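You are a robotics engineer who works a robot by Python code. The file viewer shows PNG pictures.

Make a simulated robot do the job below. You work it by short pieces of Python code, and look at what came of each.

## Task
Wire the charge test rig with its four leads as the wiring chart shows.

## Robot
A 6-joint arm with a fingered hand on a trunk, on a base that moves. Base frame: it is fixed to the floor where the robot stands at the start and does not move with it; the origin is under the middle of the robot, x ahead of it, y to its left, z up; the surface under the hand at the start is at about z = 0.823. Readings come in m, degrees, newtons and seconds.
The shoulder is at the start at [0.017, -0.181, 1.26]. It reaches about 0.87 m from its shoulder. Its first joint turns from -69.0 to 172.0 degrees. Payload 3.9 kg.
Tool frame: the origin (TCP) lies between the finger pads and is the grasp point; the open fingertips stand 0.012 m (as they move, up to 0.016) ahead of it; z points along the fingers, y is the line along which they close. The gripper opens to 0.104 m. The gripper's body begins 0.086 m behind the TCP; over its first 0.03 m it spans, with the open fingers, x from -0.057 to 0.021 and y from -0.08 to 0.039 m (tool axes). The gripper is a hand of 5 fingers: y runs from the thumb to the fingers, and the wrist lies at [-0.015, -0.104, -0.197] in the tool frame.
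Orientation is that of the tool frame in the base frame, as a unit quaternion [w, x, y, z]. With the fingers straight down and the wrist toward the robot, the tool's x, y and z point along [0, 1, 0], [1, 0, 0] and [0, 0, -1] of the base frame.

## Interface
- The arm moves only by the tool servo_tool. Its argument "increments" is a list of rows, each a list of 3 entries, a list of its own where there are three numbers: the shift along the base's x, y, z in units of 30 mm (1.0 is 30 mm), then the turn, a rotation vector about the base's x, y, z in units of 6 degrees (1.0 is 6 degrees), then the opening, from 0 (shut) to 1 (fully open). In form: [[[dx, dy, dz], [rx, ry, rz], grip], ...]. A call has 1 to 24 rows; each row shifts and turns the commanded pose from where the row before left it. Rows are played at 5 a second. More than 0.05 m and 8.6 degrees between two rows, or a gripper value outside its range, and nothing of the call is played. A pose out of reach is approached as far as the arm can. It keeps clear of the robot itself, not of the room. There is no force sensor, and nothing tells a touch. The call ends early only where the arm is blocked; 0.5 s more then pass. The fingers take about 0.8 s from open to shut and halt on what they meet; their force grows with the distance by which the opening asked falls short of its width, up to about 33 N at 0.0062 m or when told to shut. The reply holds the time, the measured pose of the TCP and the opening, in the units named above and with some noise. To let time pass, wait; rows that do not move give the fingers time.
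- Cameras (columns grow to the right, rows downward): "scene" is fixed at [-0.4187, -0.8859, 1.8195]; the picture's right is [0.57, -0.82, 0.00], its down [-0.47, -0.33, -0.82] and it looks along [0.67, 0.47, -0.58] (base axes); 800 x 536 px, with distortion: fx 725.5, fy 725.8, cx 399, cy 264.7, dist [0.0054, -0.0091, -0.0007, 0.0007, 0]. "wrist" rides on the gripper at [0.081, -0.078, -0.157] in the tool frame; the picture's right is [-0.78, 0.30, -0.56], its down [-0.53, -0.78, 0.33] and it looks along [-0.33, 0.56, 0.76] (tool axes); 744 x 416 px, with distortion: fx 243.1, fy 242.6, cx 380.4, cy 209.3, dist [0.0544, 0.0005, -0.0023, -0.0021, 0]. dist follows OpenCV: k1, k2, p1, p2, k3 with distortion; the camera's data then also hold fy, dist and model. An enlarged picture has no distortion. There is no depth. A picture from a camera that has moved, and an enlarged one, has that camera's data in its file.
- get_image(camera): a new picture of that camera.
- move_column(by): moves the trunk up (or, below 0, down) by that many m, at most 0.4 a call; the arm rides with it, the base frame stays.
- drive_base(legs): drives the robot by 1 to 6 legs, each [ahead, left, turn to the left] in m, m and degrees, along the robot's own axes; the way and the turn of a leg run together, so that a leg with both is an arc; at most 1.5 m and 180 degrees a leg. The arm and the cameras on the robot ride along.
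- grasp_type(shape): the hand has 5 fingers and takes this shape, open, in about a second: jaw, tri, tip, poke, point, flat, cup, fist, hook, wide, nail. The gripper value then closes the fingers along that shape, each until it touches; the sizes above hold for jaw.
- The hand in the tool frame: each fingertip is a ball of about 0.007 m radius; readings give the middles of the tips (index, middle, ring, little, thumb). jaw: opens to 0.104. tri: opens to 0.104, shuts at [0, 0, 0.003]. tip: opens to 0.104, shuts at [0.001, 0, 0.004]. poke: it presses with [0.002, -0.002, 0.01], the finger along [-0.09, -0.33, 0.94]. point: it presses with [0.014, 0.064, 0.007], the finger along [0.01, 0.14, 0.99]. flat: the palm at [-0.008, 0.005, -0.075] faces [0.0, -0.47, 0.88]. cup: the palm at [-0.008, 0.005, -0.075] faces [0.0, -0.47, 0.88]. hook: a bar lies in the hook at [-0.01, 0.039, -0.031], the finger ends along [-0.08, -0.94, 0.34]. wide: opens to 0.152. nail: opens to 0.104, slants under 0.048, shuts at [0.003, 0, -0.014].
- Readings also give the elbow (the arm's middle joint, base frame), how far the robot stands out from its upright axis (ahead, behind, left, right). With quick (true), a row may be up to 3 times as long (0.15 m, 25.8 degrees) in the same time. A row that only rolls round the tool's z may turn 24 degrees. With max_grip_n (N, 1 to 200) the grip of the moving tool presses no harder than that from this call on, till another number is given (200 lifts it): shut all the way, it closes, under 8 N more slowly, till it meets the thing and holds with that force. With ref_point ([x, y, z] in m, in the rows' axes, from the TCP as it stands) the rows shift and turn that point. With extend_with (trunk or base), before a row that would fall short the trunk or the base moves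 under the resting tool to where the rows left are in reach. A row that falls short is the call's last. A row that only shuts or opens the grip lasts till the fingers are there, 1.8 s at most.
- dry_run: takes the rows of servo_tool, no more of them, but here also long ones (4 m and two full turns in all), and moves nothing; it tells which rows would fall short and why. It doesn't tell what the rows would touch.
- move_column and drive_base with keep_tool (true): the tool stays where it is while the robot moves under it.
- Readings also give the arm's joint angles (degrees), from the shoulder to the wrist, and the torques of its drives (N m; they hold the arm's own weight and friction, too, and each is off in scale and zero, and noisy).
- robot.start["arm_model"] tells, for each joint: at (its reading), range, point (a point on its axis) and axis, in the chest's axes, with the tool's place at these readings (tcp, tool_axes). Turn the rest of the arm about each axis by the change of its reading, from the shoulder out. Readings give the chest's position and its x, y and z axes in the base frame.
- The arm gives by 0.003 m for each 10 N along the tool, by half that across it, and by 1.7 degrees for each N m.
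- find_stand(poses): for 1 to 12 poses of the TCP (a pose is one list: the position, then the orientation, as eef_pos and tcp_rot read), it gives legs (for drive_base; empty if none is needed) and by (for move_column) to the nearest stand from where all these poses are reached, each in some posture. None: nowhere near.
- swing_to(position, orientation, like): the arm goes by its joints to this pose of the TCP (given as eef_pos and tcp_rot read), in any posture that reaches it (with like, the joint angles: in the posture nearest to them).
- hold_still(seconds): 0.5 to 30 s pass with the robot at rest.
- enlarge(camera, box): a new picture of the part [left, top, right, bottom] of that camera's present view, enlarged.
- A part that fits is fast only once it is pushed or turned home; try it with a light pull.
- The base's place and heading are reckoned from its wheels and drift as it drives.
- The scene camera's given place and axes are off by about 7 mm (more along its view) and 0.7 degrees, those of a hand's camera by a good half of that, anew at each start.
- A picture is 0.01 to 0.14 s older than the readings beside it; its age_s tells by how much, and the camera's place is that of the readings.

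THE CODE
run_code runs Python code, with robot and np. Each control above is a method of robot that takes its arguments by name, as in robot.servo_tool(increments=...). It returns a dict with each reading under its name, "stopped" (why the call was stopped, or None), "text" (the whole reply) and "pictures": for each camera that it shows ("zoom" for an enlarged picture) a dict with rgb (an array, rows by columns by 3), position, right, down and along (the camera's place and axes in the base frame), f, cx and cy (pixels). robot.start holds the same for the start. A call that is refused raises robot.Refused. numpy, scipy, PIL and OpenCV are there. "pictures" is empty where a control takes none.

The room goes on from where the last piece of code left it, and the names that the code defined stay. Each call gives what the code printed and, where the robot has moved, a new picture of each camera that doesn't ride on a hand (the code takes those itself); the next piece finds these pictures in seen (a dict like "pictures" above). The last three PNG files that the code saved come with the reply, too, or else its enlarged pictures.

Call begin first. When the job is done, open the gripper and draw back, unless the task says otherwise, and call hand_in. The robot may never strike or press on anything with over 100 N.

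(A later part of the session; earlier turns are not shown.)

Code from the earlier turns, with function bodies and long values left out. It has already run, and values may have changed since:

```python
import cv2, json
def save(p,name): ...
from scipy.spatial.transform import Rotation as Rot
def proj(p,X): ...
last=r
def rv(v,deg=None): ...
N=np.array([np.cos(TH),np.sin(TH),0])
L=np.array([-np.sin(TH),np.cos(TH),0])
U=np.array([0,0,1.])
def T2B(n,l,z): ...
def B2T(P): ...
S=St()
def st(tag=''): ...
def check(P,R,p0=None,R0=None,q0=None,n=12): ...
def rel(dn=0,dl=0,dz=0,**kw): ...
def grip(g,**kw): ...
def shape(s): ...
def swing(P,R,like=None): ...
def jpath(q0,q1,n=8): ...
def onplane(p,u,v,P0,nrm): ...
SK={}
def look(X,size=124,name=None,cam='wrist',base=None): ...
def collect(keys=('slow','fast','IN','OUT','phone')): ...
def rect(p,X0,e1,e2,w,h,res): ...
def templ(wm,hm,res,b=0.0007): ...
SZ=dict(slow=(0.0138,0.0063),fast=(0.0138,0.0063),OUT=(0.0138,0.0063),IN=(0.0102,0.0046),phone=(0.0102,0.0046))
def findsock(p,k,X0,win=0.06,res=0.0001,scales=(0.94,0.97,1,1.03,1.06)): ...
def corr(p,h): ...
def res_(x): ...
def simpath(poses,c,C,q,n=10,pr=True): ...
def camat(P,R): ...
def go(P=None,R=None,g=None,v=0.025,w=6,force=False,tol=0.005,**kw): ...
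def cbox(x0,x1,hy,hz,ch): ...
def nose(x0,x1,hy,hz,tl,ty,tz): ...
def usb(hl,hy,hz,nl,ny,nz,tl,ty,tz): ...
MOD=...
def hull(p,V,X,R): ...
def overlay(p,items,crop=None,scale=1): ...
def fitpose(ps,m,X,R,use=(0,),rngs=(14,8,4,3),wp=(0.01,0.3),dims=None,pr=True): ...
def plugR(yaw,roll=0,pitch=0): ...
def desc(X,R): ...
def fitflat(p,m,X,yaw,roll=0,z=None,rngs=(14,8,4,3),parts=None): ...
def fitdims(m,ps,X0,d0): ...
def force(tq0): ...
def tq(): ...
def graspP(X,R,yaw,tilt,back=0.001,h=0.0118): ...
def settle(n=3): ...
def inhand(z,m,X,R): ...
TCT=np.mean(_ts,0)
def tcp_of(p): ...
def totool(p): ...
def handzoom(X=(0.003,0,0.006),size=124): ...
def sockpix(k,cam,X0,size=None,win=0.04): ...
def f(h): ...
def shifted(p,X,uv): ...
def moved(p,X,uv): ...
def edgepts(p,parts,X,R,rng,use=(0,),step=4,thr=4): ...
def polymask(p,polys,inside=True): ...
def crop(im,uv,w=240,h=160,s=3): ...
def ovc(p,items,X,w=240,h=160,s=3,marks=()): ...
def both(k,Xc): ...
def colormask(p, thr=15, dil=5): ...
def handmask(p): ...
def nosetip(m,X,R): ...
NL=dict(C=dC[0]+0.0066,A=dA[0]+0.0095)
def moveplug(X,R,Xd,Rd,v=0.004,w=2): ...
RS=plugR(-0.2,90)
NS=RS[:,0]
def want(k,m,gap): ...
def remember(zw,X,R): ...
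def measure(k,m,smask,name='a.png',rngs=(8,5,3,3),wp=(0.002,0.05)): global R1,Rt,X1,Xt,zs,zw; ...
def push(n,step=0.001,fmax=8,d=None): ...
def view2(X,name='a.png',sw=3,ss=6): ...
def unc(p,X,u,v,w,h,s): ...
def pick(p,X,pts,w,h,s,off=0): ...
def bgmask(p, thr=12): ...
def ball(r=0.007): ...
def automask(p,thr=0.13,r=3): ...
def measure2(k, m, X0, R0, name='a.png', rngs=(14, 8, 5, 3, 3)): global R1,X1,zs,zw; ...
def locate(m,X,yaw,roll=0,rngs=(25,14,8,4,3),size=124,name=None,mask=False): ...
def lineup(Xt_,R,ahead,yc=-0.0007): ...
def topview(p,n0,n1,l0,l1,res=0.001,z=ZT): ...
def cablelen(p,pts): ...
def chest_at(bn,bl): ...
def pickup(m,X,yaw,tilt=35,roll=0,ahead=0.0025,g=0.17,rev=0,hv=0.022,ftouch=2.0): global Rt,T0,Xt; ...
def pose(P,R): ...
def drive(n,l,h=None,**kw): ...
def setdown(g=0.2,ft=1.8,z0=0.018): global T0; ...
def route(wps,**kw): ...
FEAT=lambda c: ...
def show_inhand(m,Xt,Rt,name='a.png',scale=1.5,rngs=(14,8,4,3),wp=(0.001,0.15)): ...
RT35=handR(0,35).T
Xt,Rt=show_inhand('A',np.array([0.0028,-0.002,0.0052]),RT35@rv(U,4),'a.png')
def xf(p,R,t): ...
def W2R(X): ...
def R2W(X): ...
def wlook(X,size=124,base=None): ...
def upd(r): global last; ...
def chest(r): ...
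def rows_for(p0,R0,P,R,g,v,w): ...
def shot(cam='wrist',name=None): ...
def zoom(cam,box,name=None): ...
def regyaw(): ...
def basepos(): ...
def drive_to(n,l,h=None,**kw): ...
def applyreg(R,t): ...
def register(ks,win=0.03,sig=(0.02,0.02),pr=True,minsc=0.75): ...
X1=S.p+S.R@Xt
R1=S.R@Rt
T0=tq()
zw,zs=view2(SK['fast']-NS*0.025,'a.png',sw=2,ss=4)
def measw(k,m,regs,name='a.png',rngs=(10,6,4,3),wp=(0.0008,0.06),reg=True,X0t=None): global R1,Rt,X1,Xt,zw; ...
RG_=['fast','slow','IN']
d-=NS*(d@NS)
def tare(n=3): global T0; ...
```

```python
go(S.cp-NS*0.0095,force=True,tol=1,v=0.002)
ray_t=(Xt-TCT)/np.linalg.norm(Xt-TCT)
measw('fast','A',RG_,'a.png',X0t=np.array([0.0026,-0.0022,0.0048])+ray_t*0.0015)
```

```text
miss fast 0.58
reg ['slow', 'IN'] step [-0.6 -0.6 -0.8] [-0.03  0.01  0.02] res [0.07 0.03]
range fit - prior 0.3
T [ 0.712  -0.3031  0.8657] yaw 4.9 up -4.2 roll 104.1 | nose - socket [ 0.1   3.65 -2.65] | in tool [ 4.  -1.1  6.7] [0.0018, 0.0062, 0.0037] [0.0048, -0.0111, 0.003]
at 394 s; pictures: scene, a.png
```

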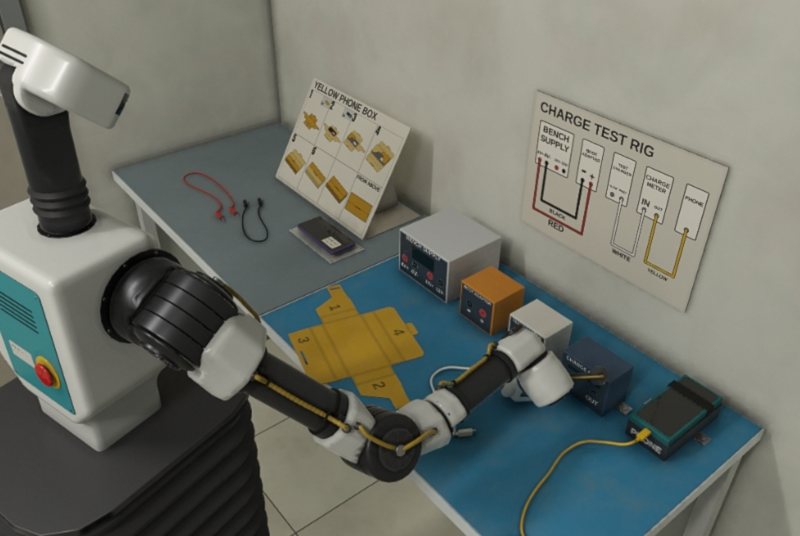

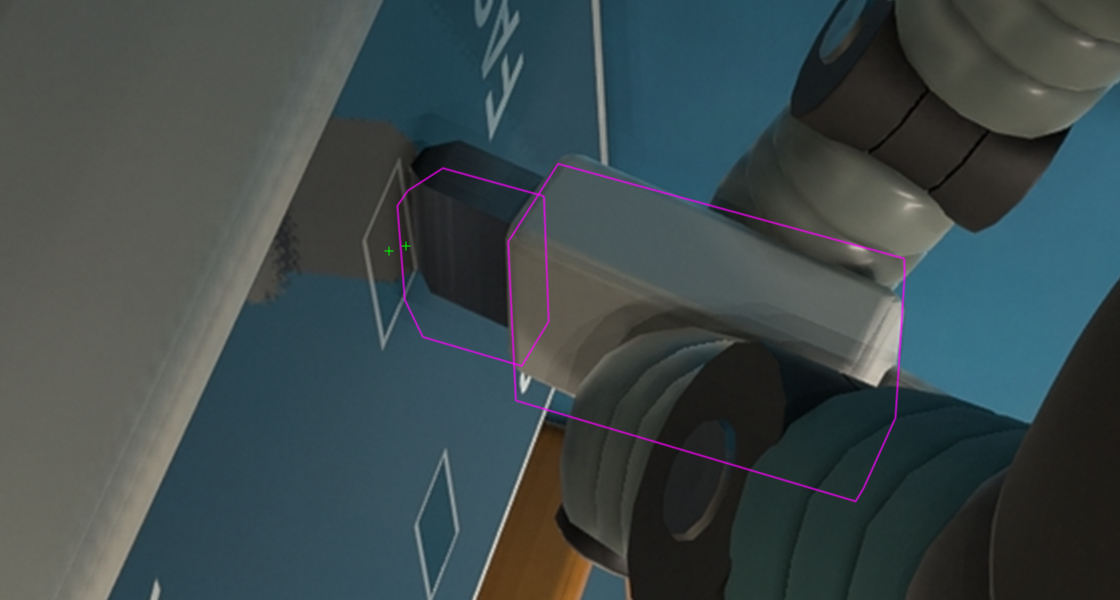

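```python
go(S.cp-NS*0.005,force=True,tol=1,v=0.002)
grip(0.0,max_grip_n=7);upd(robot.hold_still(seconds=1));print(last['fingertips'],last['grip_width'])
hz=handzoom();save(hz,'b.png')
Rt=RT35@rv(U,-6)
measw('fast','A',RG_,'a.png',X0t=np.array([0.0035,-0.0025,0.0055]),rngs=(25,14,8,4,3),wp=(0.001,0.15))
```

```text
[[0.0011, 0.0074, 0.0038], [-0.0081, -0.0041, -0.0549], [-0.0253, -0.0048, -0.0622], [-0.0359, -0.0067, -0.0683], [0.0025, -0.013, 0.0031]] 0.0062
reg ['fast', 'slow', 'IN'] step [-0.5  1.7 -1. ] [-0.03  0.01  0.01] res [0.2  0.08 0.15]
range fit - prior -0.4
T [ 0.7067 -0.3039  0.8678] yaw -13.2 up 7.3 roll 87.7 | nose - socket [-5.84 -4.02  3.86] | in tool [ 3.7 -2.7  5.7] [0.0011, 0.0074, 0.0038] [0.0025, -0.013, 0.0031]
at 397 s; pictures: scene, b.png, a.png
```

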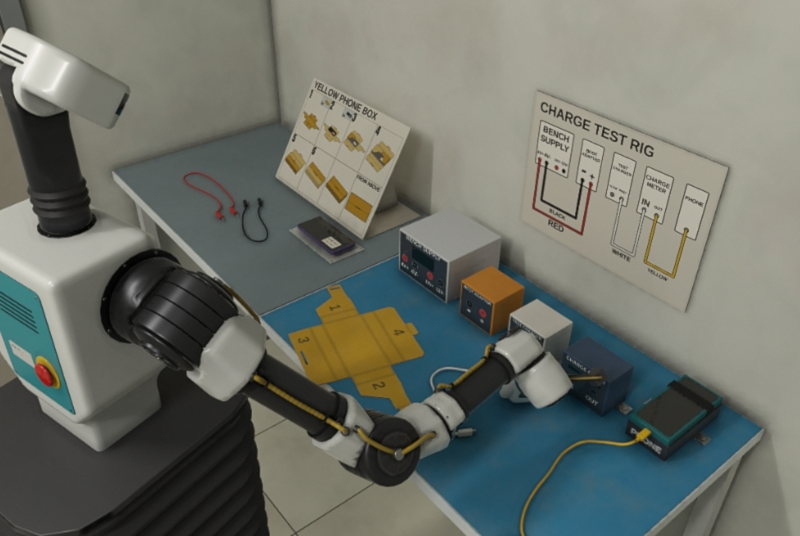

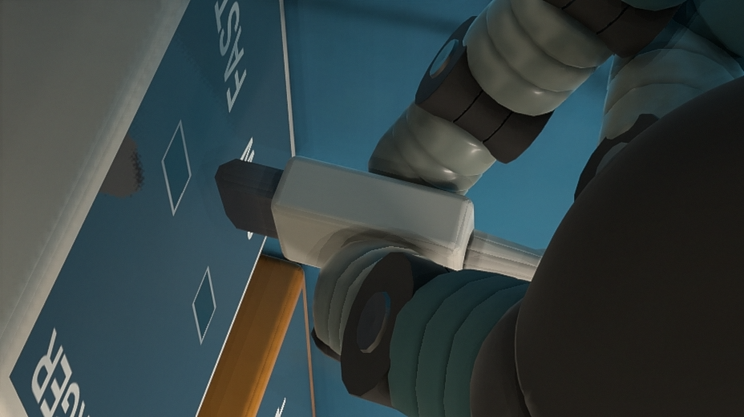

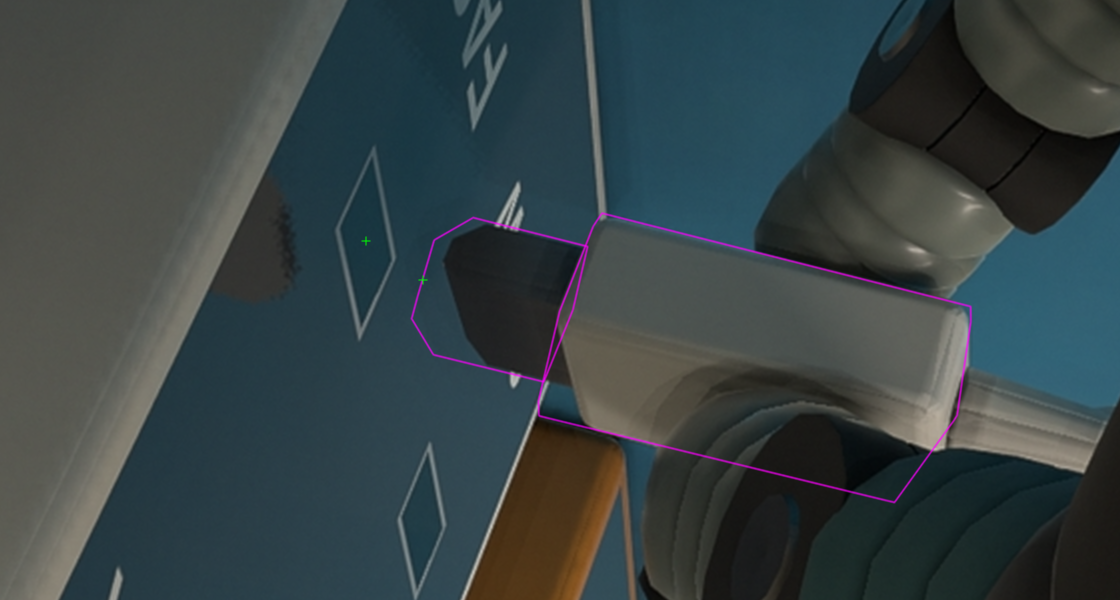

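```python
def score(p,m,X,R,use=(0,)):
    e=edgepts(p,MOD[m],X,R,3,use,step=2);parts=MOD[m]
    V=np.array([parts[k][a]*(1-t)+parts[k][b]*t for k,a,b,t,q,n in e]);r=((proj(p,X+V@R.T)-np.array([o[4] for o in e]))*np.array([o[5] for o in e])).sum(1)
    return np.exp(-(r/1.0)**2).sum()
P_,R_=tcp_of(zw);X0=P_+R_@np.array([0.0035,-0.0025,0.0055]);res=[]
for yw in (0,6,12,18):
  for pt in (0,5):
    X,R=fitpose([zw],'A',X0,plugR(yw,90,pt),rngs=(10,6,4,3),wp=(0.001,0.3),pr=False);res.append((score(zw,'A',X,R),X,R));print(yw,pt,round(res[-1][0],1),desc(X,R))
_,X1,R1=max(res,key=lambda a:a[0]);print(remember(zw,X1,R1)[0]*1000)
save(ovc(zw,[('A',X1,R1)],X1+R1[:,0]*0.005,w=400,h=220,s=3),'a.png')
```

```text
0 0 117.2 T [ 0.7054 -0.3043  0.8682] yaw 3.0 up -1.7 roll 88.1
0 5 116.5 T [ 0.7054 -0.3043  0.8681] yaw 2.9 up -1.7 roll 88.1
6 0 116.5 T [ 0.7054 -0.3043  0.8681] yaw 2.9 up -1.7 roll 88.2
6 5 117.4 T [ 0.7054 -0.3043  0.8681] yaw 2.9 up -1.7 roll 88.2
12 0 116.6 T [ 0.7054 -0.3043  0.8681] yaw 3.0 up -1.7 roll 88.1
12 5 116.8 T [ 0.7054 -0.3043  0.8681] yaw 2.9 up -1.7 roll 88.1
18 0 117.1 T [ 0.7055 -0.3042  0.868 ] yaw 2.8 up -1.6 roll 88.1
18 5 117.0 T [ 0.7054 -0.3043  0.8681] yaw 3.0 up -1.7 roll 88.1
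[ 2.93   -2.9786  4.6314]
at 397 s; pictures: a.png
```

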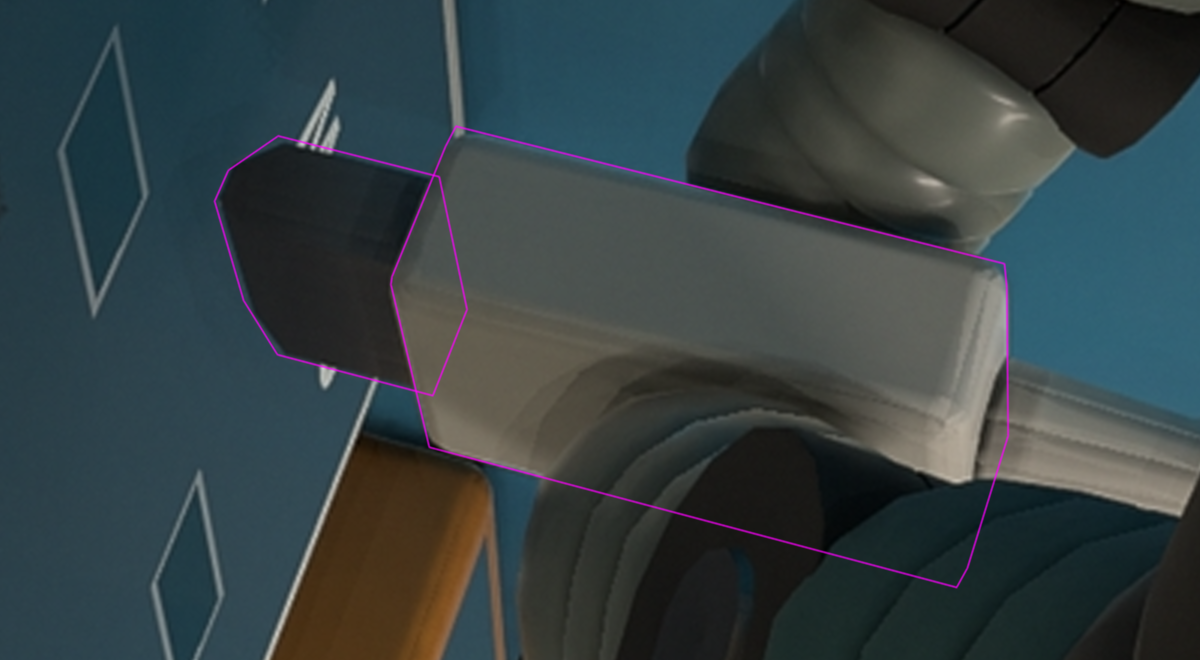

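```python
Xt,Rt=remember(zw,X1,R1);keepP,keepR=S.cp.copy(),S.cR.copy()
grip(0.0,max_grip_n=12)
rel(dn=-0.03,dz=0.008,v=0.006)
go(S.cp-N*0.005+U*0.008,rv(U,22)@S.cR,v=0.006,w=3);st()
register(['fast','slow','IN'],sig=(0.003,0.004))
X0=S.p+S.R@Xt
zw=look(X0,124);zs=look(X0,133,cam='scene');P_,R_=tcp_of(zw);X0=P_+R_@Xt;R0=R_@Rt
save(np.hstack([ovc(zw,[('A',X0,R0)],X0,w=400,h=250,s=2),ovc(zs,[('A',X0,R0)],X0,w=160,h=100,s=5)]),'a.png')
```

```text
T [ 0.6631 -0.3048  0.8806] err [-0.7 -0.8 -0.3] rot err [-0.1 -0.1 -0. ] w 0.0051 q [ 35.9  34.6  55.4  75.5 -85.6  99. ] elb [ 0.32 -0.4   1.05] t 401.7
miss fast 0.2
miss slow 0.11
miss IN 0.68
at 402 s; pictures: scene, a.png
```

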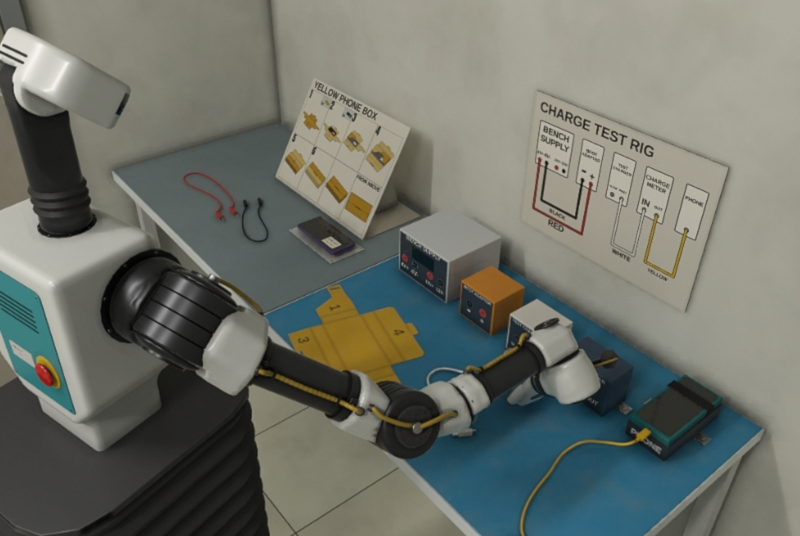

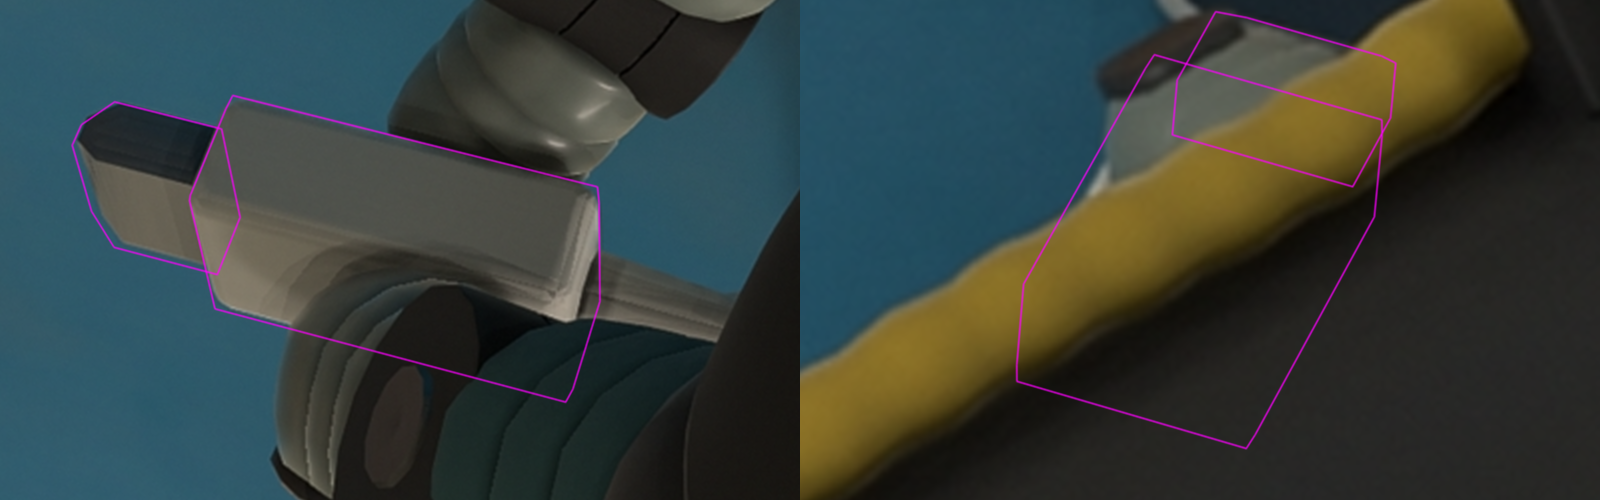

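```python
go(T2B(0.65,-0.305,0.90),keepR,v=0.008,w=3)
go(T2B(0.645,-0.305,0.935),rv(N,25)@keepR,v=0.008,w=3);st()
register(['fast','slow','IN','OUT'],sig=(0.003,0.004))
X0=S.p+S.R@Xt
zw=look(X0,124);zs=look(X0,133,cam='scene');P_,R_=tcp_of(zw);X0=P_+R_@Xt;R0=R_@Rt
save(np.hstack([ovc(zw,[('A',X0,R0)],X0,w=400,h=250,s=2),ovc(zs,[('A',X0,R0)],X0,w=160,h=100,s=5)]),'a.png')
```

```text
T [ 0.6447 -0.3054  0.9345] err [-0.3 -0.4 -0.5] rot err [-0.1 -0.1 -0.1] w 0.0024 q [ 11.9  45.9  80.9 108.4 -57.4 122.2] elb [ 0.23 -0.48  1.04] t 405.8
reg ['fast', 'slow', 'IN'] step [ 2.2 -0.6  0.7] [-0.    0.    0.03] res [0.19 0.07 0.12]
at 406 s; pictures: scene, a.png
```

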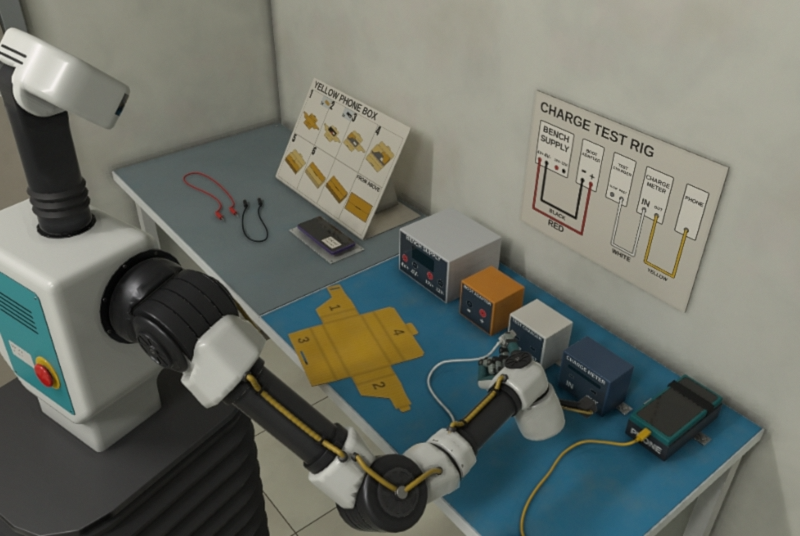

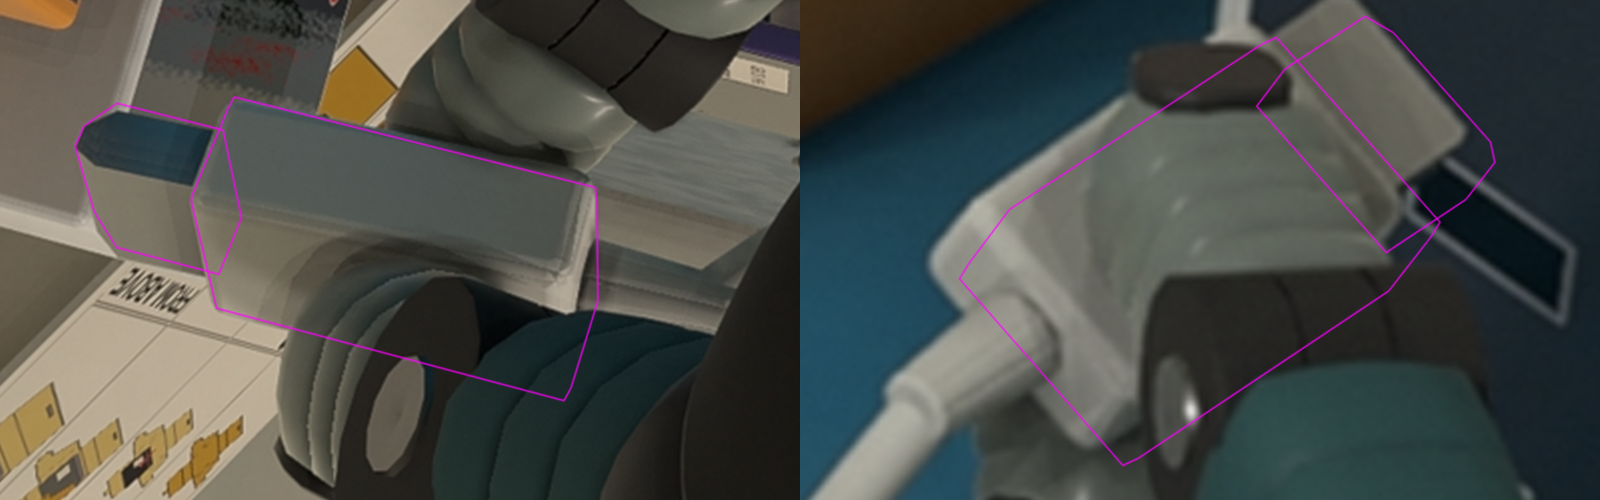

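```python
zs['mask']=polymask(zs,[pick(zs,X0,[(900,260),(960,170),(1110,80),(1130,110),(990,220),(960,270),(990,300),(965,320)],160,100,5,800),pick(zs,X0,[(1010,400),(1035,380),(1120,420),(1090,465)],160,100,5,800)])
zw['mask']=handmask(zw)
rayw=(X0-zw['position'])/np.linalg.norm(X0-zw['position'])
Xf,Rf=fitpose([zw,zs],'A',X0+rayw*0.0025,R0,rngs=(4,3,3,2),wp=(0.005,0.1));print(desc(Xf,Rf),'along ray',(Xf-X0)@rayw*1000)
print(remember(zw,Xf,Rf)[0]*1000,last['fingertips'][0],last['fingertips'][4])
save(np.hstack([ovc(zw,[('A',Xf,Rf)],X0,w=400,h=280,s=2),ovc(zs,[('A',Xf,Rf)],X0,w=160,h=112,s=5)]),'a.png')
```

```text
fit n 80 median px 0.45
T [ 0.6529 -0.3037  0.9377] yaw -2.8 up 3.2 roll 103.0 along ray 2.5809401814576716
[ 2.4771 -1.2327  6.693 ] [0.0013, 0.0077, 0.0051] [0.0026, -0.0122, 0.0032]
at 406 s; pictures: a.png
```

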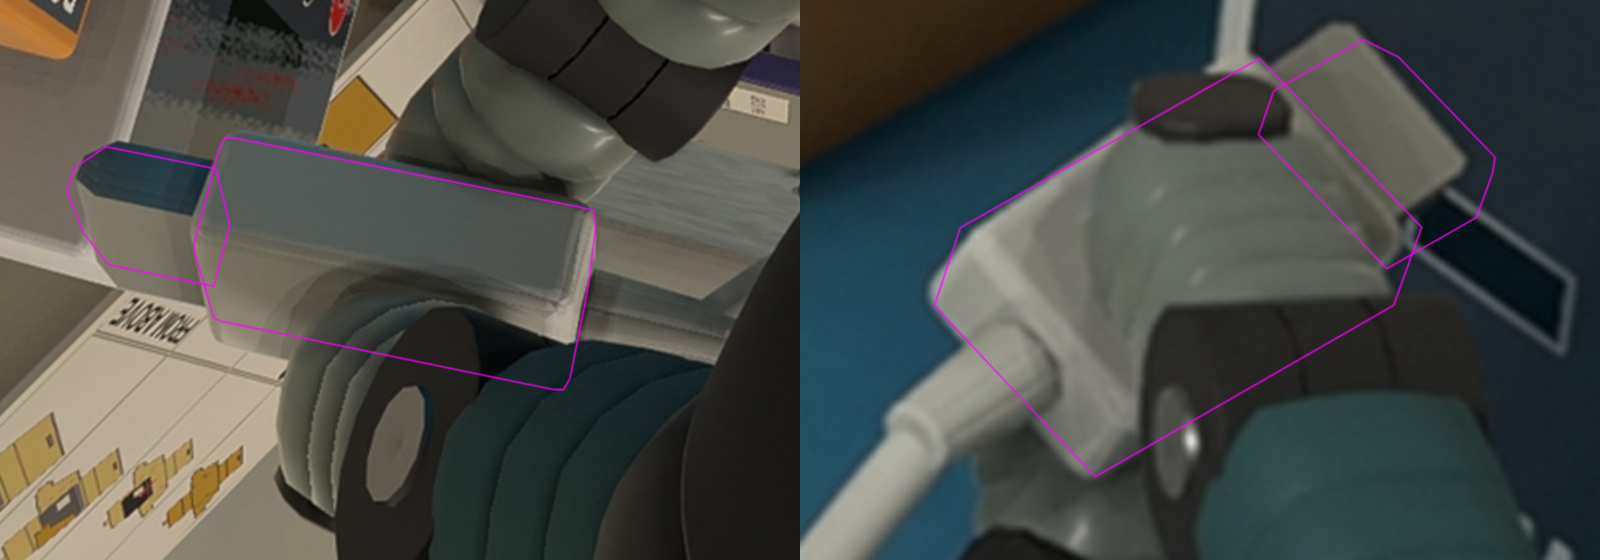

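```python
ims=[ovc(zs,[('A',X0+rayw*s_,R0)],X0,w=160,h=112,s=4) for s_ in (0.002,0.0026,0.0032)]
save(np.hstack(ims),'a.png')
```

```text
at 406 s; pictures: a.png
```

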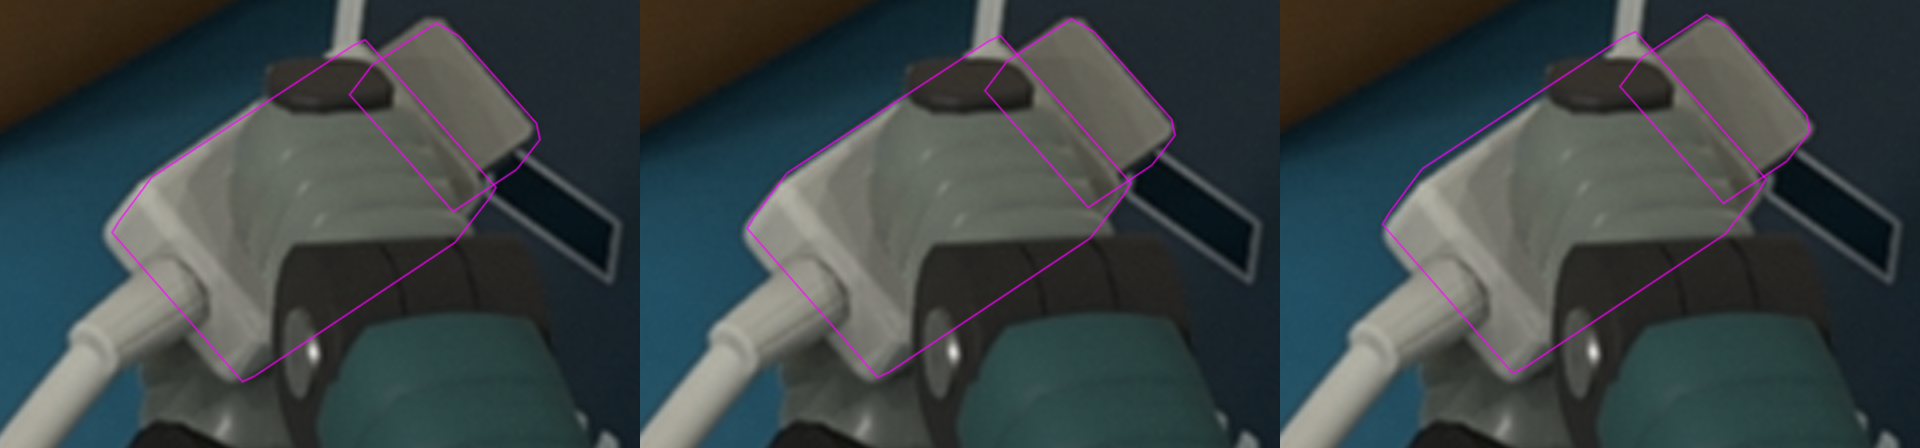

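```python
Xt,Rt=remember(zw,X0+rayw*0.0025,R0);print(Xt*1000)
go(T2B(0.655,-0.305,0.895),keepR,v=0.008,w=3)
moveplug(S.p+S.R@Xt,S.R@Rt,want('fast','A',0.02),RS,v=0.006)
measw('fast','A',RG_,'a.png',wp=(0.0008,0.1))
moveplug(X1,R1,want('fast','A',0.007),RS,v=0.003);measw('fast','A',RG_,'b.png',wp=(0.0008,0.1))
```

```text
[ 1.9644 -1.9977  6.7184]
reg ['fast', 'slow', 'IN'] step [ 0.1 -0.9  0.2] [ 0.04 -0.01  0.04] res [0.16 0.09 0.06]
range fit - prior -0.4
T [ 0.6909 -0.3051  0.8658] yaw -0.8 up 3.1 roll 92.5 | nose - socket [-20.91  -0.48   0.24] | in tool [ 2.3 -2.2  6.9] [0.0024, 0.0076, 0.0049] [0.0026, -0.0122, 0.0032]
reg ['fast', 'slow', 'IN'] step [-0.7 -0.4 -0.7] [-0.01  0.01 -0.  ] res [0.21 0.07 0.1 ]
range fit - prior 0.0
T [ 0.7055 -0.3051  0.8672] yaw -2.7 up -2.6 roll 91.7 | nose - socket [-6.31 -1.28 -0.53] | in tool [ 2.9 -2.1  7.2] [0.0019, 0.0076, 0.0041] [0.0034, -0.0121, 0.0026]
at 411 s; pictures: scene, a.png, b.png
```

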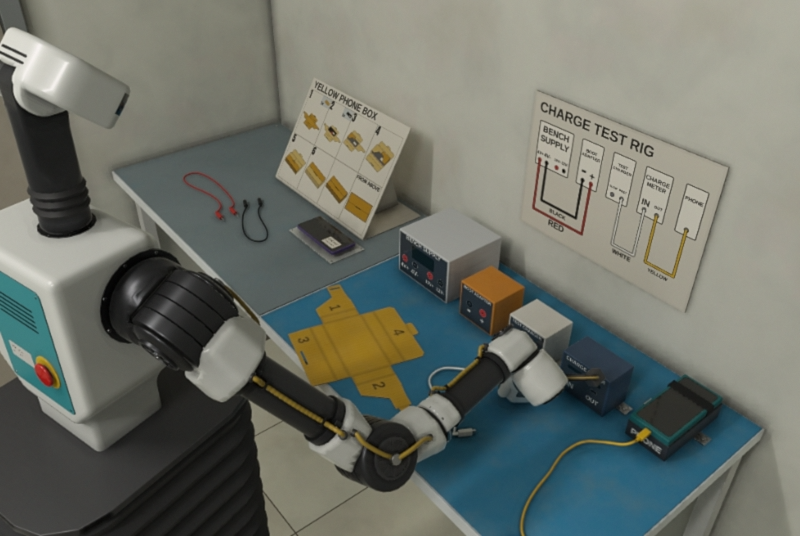

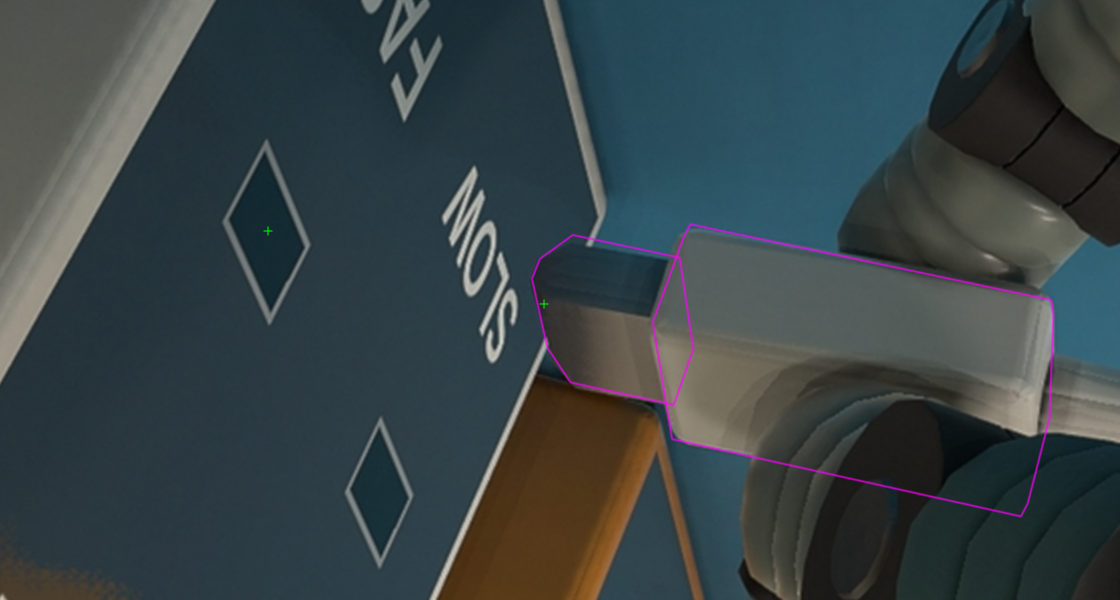

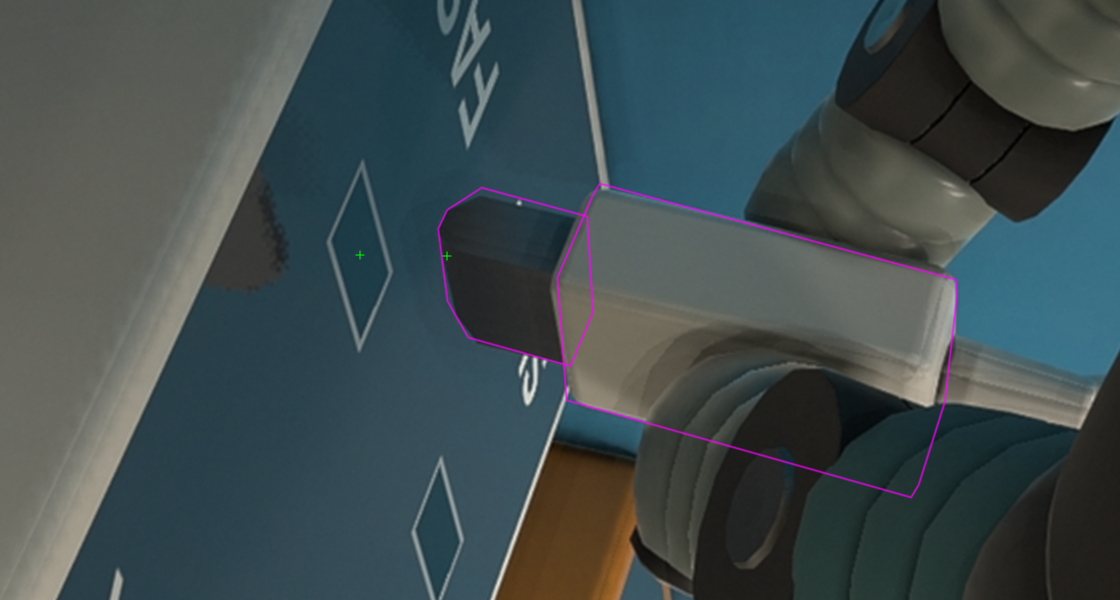

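```python
def aim(k,m,gap,frac=0.6,gain=1.0):
    dR=rv(Rot.from_matrix(RS@R1.T).as_rotvec()*frac+1e-9);tip=X1+R1[:,0]*NL[m]
    d=SK[k]-NS*gap-tip;dl=d-NS*(d@NS);d=d-dl*(1-gain)
    go(S.cp+d+(dR-np.eye(3))@(S.cp-tip),dR@S.cR,v=0.002,w=1.5)
aim('fast','A',0.004);measw('fast','A',RG_,'a.png',wp=(0.0008,0.1))
aim('fast','A',0.0025,0.3,0.8);tare();measw('fast','A',RG_,'b.png',wp=(0.0008,0.1))
```

```text
miss fast 0.74
reg ['slow', 'IN'] step [0.2 1.1 0.9] [ 0.01 -0.01 -0.03] res [0.06 0.05]
range fit - prior 0.0
T [ 0.7089 -0.3045  0.8678] yaw -4.0 up 0.9 roll 90.7 | nose - socket [-2.93 -1.17  1.42] | in tool [ 3.  -2.1  7.2] [0.0019, 0.0076, 0.0041] [0.0034, -0.0121, 0.0026]
reg ['fast', 'slow', 'IN'] step [ 0.  -0.3  0. ] [ 0.02 -0.    0.  ] res [0.14 0.08 0.04]
range fit - prior 0.8
T [ 0.7082 -0.3032  0.8657] yaw -2.3 up 0.9 roll 90.5 | nose - socket [-3.52  0.81 -0.71] | in tool [ 2.8 -2.1  7.1] [0.0019, 0.0076, 0.0041] [0.0016, -0.0118, 0.0031]
at 414 s; pictures: scene, a.png, b.png
```

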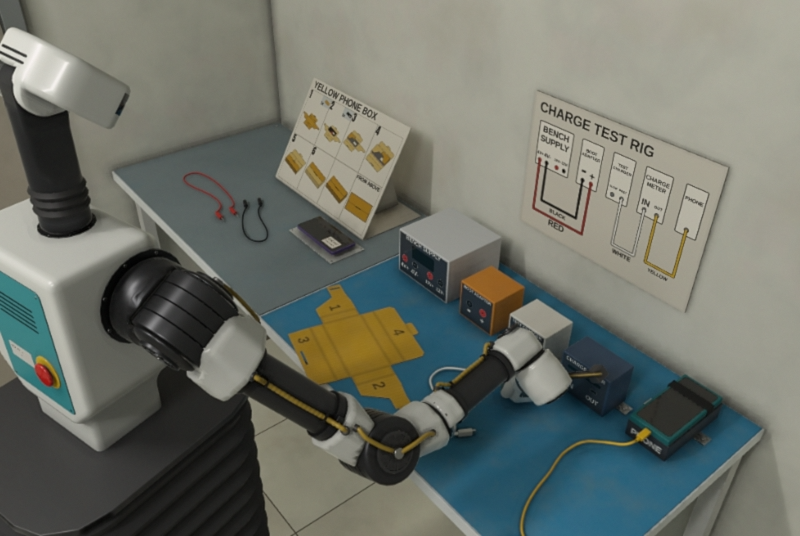

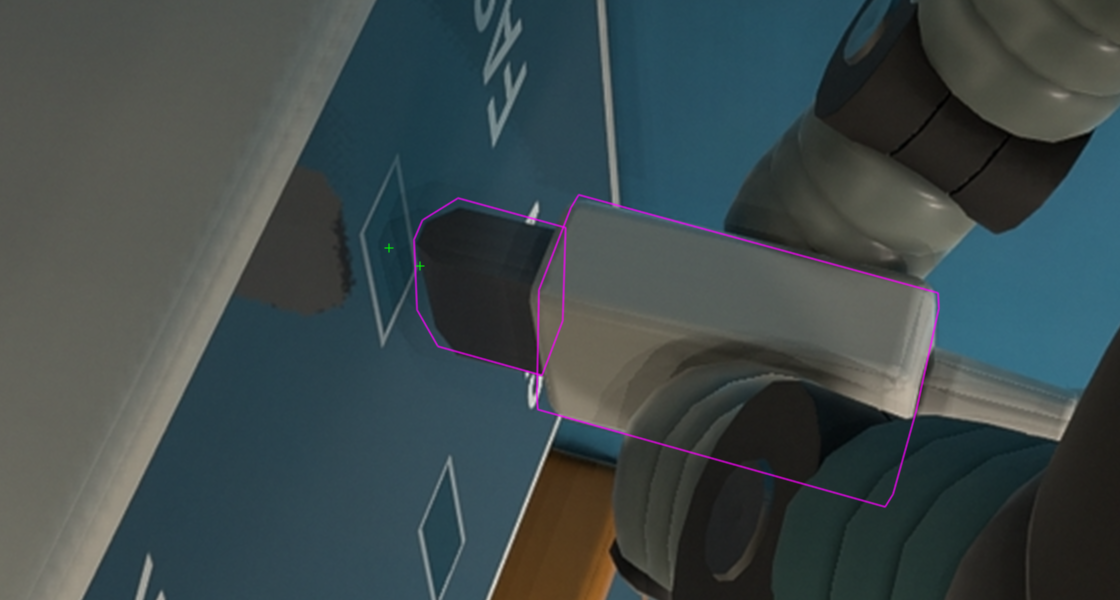

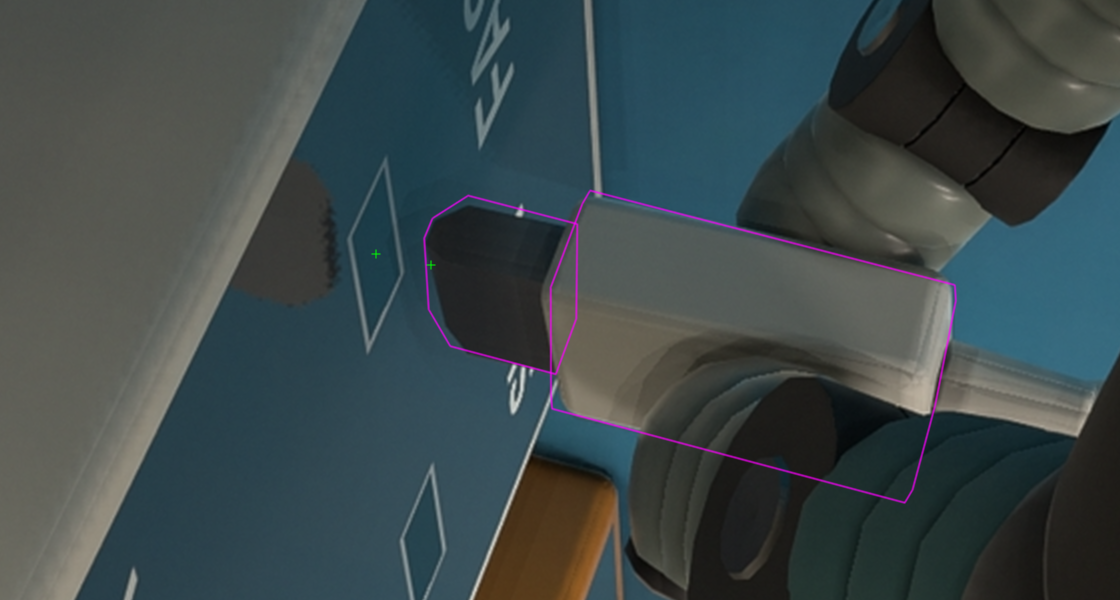

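```python
def measw(k,m,regs,name='a.png',rngs=(12,8,5,3,3),wp=(0.0008,0.2),reg=True,X0t=None,use=(0,1)):
    global Xt,Rt,X1,R1,zw
    if reg:register(regs,sig=(0.003,0.004),minsc=0.72)
    P_,R_=tcp_of(shot('wrist'));X0=P_+R_@(Xt if X0t is None else X0t);R0=R_@Rt
    zw=look((X0+SK[k])/2,124);zw['mask']=handmask(zw);zw['excl']=False
    X1,R1=fitpose([zw],m,X0,R0,rngs=rngs[:2],wp=wp,pr=False)
    X1,R1=fitpose([zw],m,X1,R1,rngs=rngs[2:],wp=wp,pr=False,use=use)
    d=(X1-zw['position']);rng0=np.linalg.norm(X0-zw['position']);print('range fit - prior',round((np.linalg.norm(d)-rng0)*1000,1))
    X1=zw['position']+d/np.linalg.norm(d)*rng0
    Xt,Rt=remember(zw,X1,R1)
    print(desc(X1,R1),'| nose - socket',(B2T(X1+R1[:,0]*NL[m]-SK[k])*1000).round(2),'| in tool',(Xt*1000).round(1),last['fingertips'][0],last['fingertips'][4])
    if name:save(ovc(zw,[(m,X1,R1)],(X0+SK[k])/2,w=560,h=300,s=2,marks=[SK[k],X1+R1[:,0]*NL[m]]),name)
measw('fast','A',RG_,'a.png',reg=False)
aim('fast','A',0.003,0.9,0.9);tare();measw('fast','A',RG_,'b.png')
```

```text
range fit - prior -2.5
T [ 0.7081 -0.3031  0.8657] yaw 3.7 up -1.8 roll 88.5 | nose - socket [-3.73  3.17 -1.75] | in tool [ 2.6 -2.1  7.1] [0.0019, 0.0076, 0.0041] [0.0016, -0.0118, 0.0031]
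miss fast 0.69
miss slow 0.57
reg ['IN'] step [-2.5  0.5  0.2] [ 0.01 -0.   -0.02] res [0.03]
range fit - prior -2.9
T [ 0.7082 -0.3062  0.868 ] yaw -0.2 up 0.3 roll 89.1 | nose - socket [-3.53 -1.43  1.35] | in tool [ 2.6 -2.1  7.1] [0.0019, 0.0076, 0.0041] [0.0016, -0.0118, 0.0031]
at 416 s; pictures: scene, a.png, b.png
```

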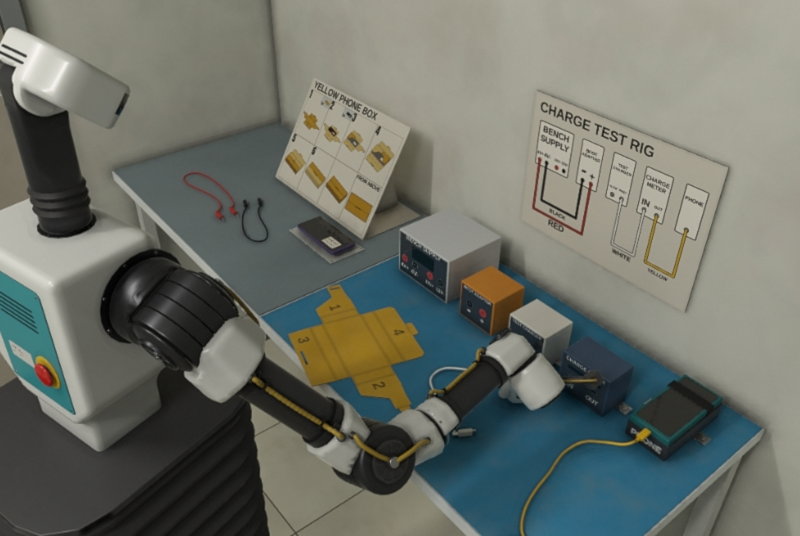

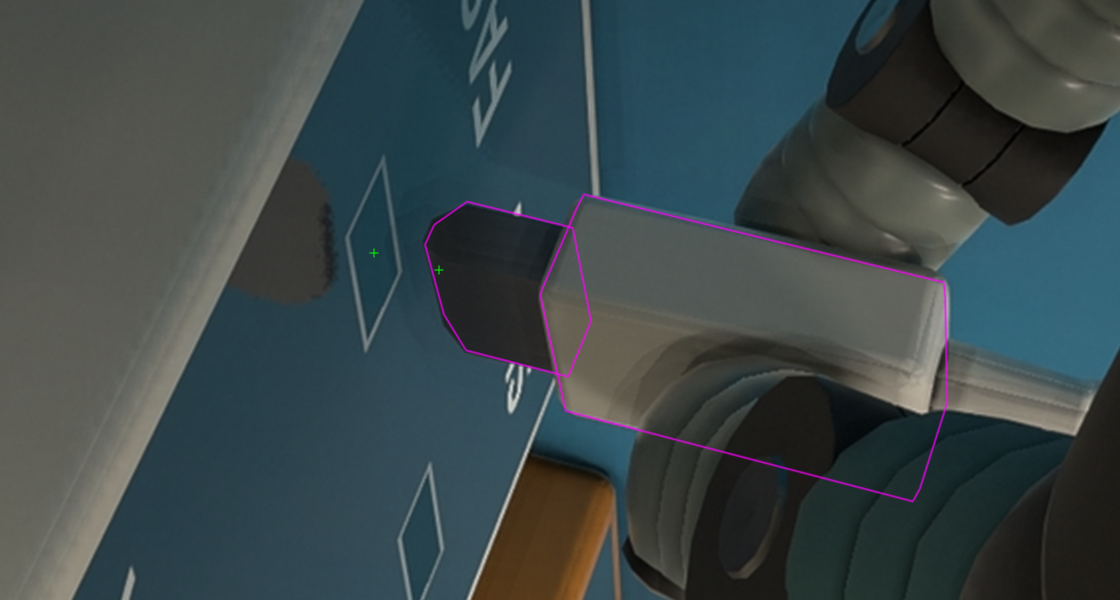

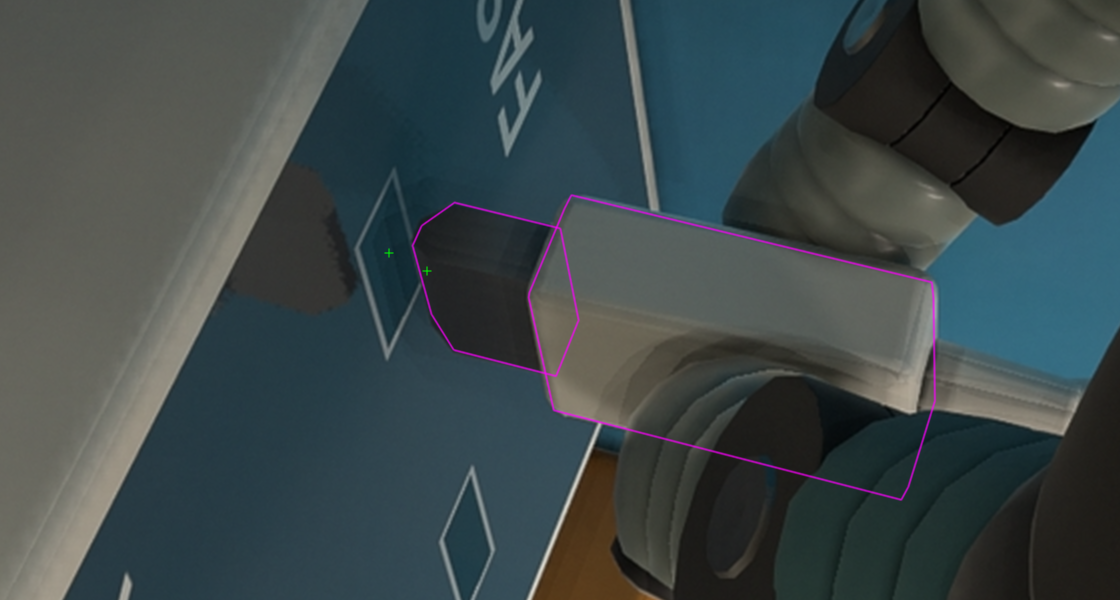

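```python
def findsock(p,k,X0,win=0.06,res=0.0001,scales=(0.97,1,1.03)):
    g=cv2.cvtColor(rect(p,X0,-L,-U,win,win,res),cv2.COLOR_RGB2GRAY)
    g=cv2.morphologyEx(g,cv2.MORPH_TOPHAT,np.ones((19,19),np.uint8)).astype(np.float32);g=np.sqrt(g);best=None
    for s in scales:
        T=templ(SZ[k][0]*s,SZ[k][1]*s,res);T=cv2.GaussianBlur(np.clip(T-0.35,0,1),(0,0),1.8)
        m=cv2.matchTemplate(g,T,cv2.TM_CCOEFF_NORMED);_,sc,_,loc=cv2.minMaxLoc(m)
        if best is None or sc>best[0]:best=(sc,loc[0]+T.shape[1]//2-g.shape[1]//2,loc[1]+T.shape[0]//2-g.shape[0]//2,s)
    X=X0-L*best[1]*res-U*best[2]*res
    return best[0]+0.1,proj(p,X),best[3],X
measw('fast','A',RG_,'a.png')
```

```text
reg ['fast', 'slow', 'IN'] step [ 0.5  0.5 -1. ] [-0.04  0.01  0.03] res [0.32 0.14 0.14]
range fit - prior -3.0
T [ 0.7087 -0.3057  0.867 ] yaw -0.2 up 0.3 roll 89.0 | nose - socket [-3.01 -0.87  0.37] | in tool [ 2.6 -2.1  7.1] [0.0019, 0.0076, 0.0041] [0.0016, -0.0118, 0.0031]
at 416 s; pictures: a.png
```

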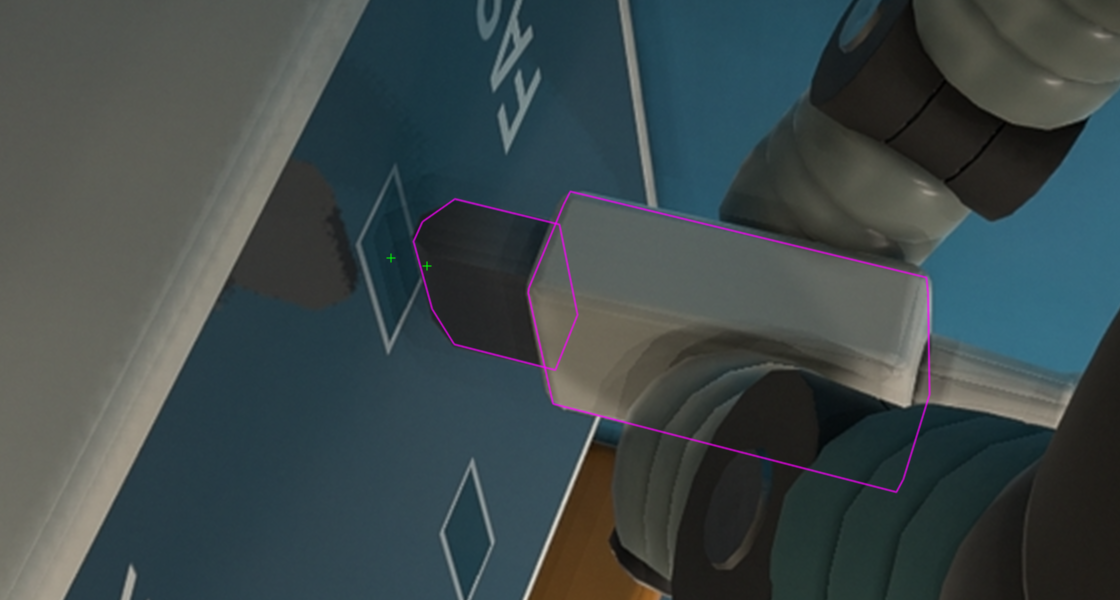

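```python
go(S.cp+L*0.0005-U*0.0002+NS*0.001,v=0.002);tare()
push(8,fmax=6)
measw('fast','A',['slow','IN'],'a.png',use=(0,))
```

```text
0 cmd [ 702.2 -306.7  865.1] err [ 0.4 -1.8 -0.1] F [-0.1  0.3 -0.7]
1 cmd [ 703.2 -306.7  865.1] err [-0.5 -1.4 -0.5] F [-1.5 -0.5  0.3]
2 cmd [ 704.2 -306.7  865.1] err [-1.1 -1.9 -0.3] F [-2.5 -0.6 -0.2]
3 cmd [ 705.2 -306.7  865.1] err [-0.5 -0.9 -0.9] F [-0.5  0.1 -1.5]
4 cmd [ 706.2 -306.7  865.1] err [ 0.7 -1.5  0.1] F [-2.2  0.6 -1.3]
5 cmd [ 707.2 -306.7  865.1] err [-0.4 -2.2 -1.6] F [-5.8  0.1 -1.7]
6 cmd [ 708.2 -306.7  865.1] err [-0.8 -1.4 -2.1] F [-7.8  0.  -1.8]
miss slow 0.68
reg ['IN'] step [ 1.2 -0.9  1.2] [ 0.03 -0.01  0.01] res [0.01]
range fit - prior -3.9
T [ 0.7144 -0.3054  0.8651] yaw 3.2 up 3.4 roll 83.4 | nose - socket [ 2.55  0.75 -0.34] | in tool [ 1.6 -2.   6.6] [0.0041, 0.0071, 0.0036] [0.0016, -0.0109, 0.0032]
at 421 s; pictures: scene, a.png
```

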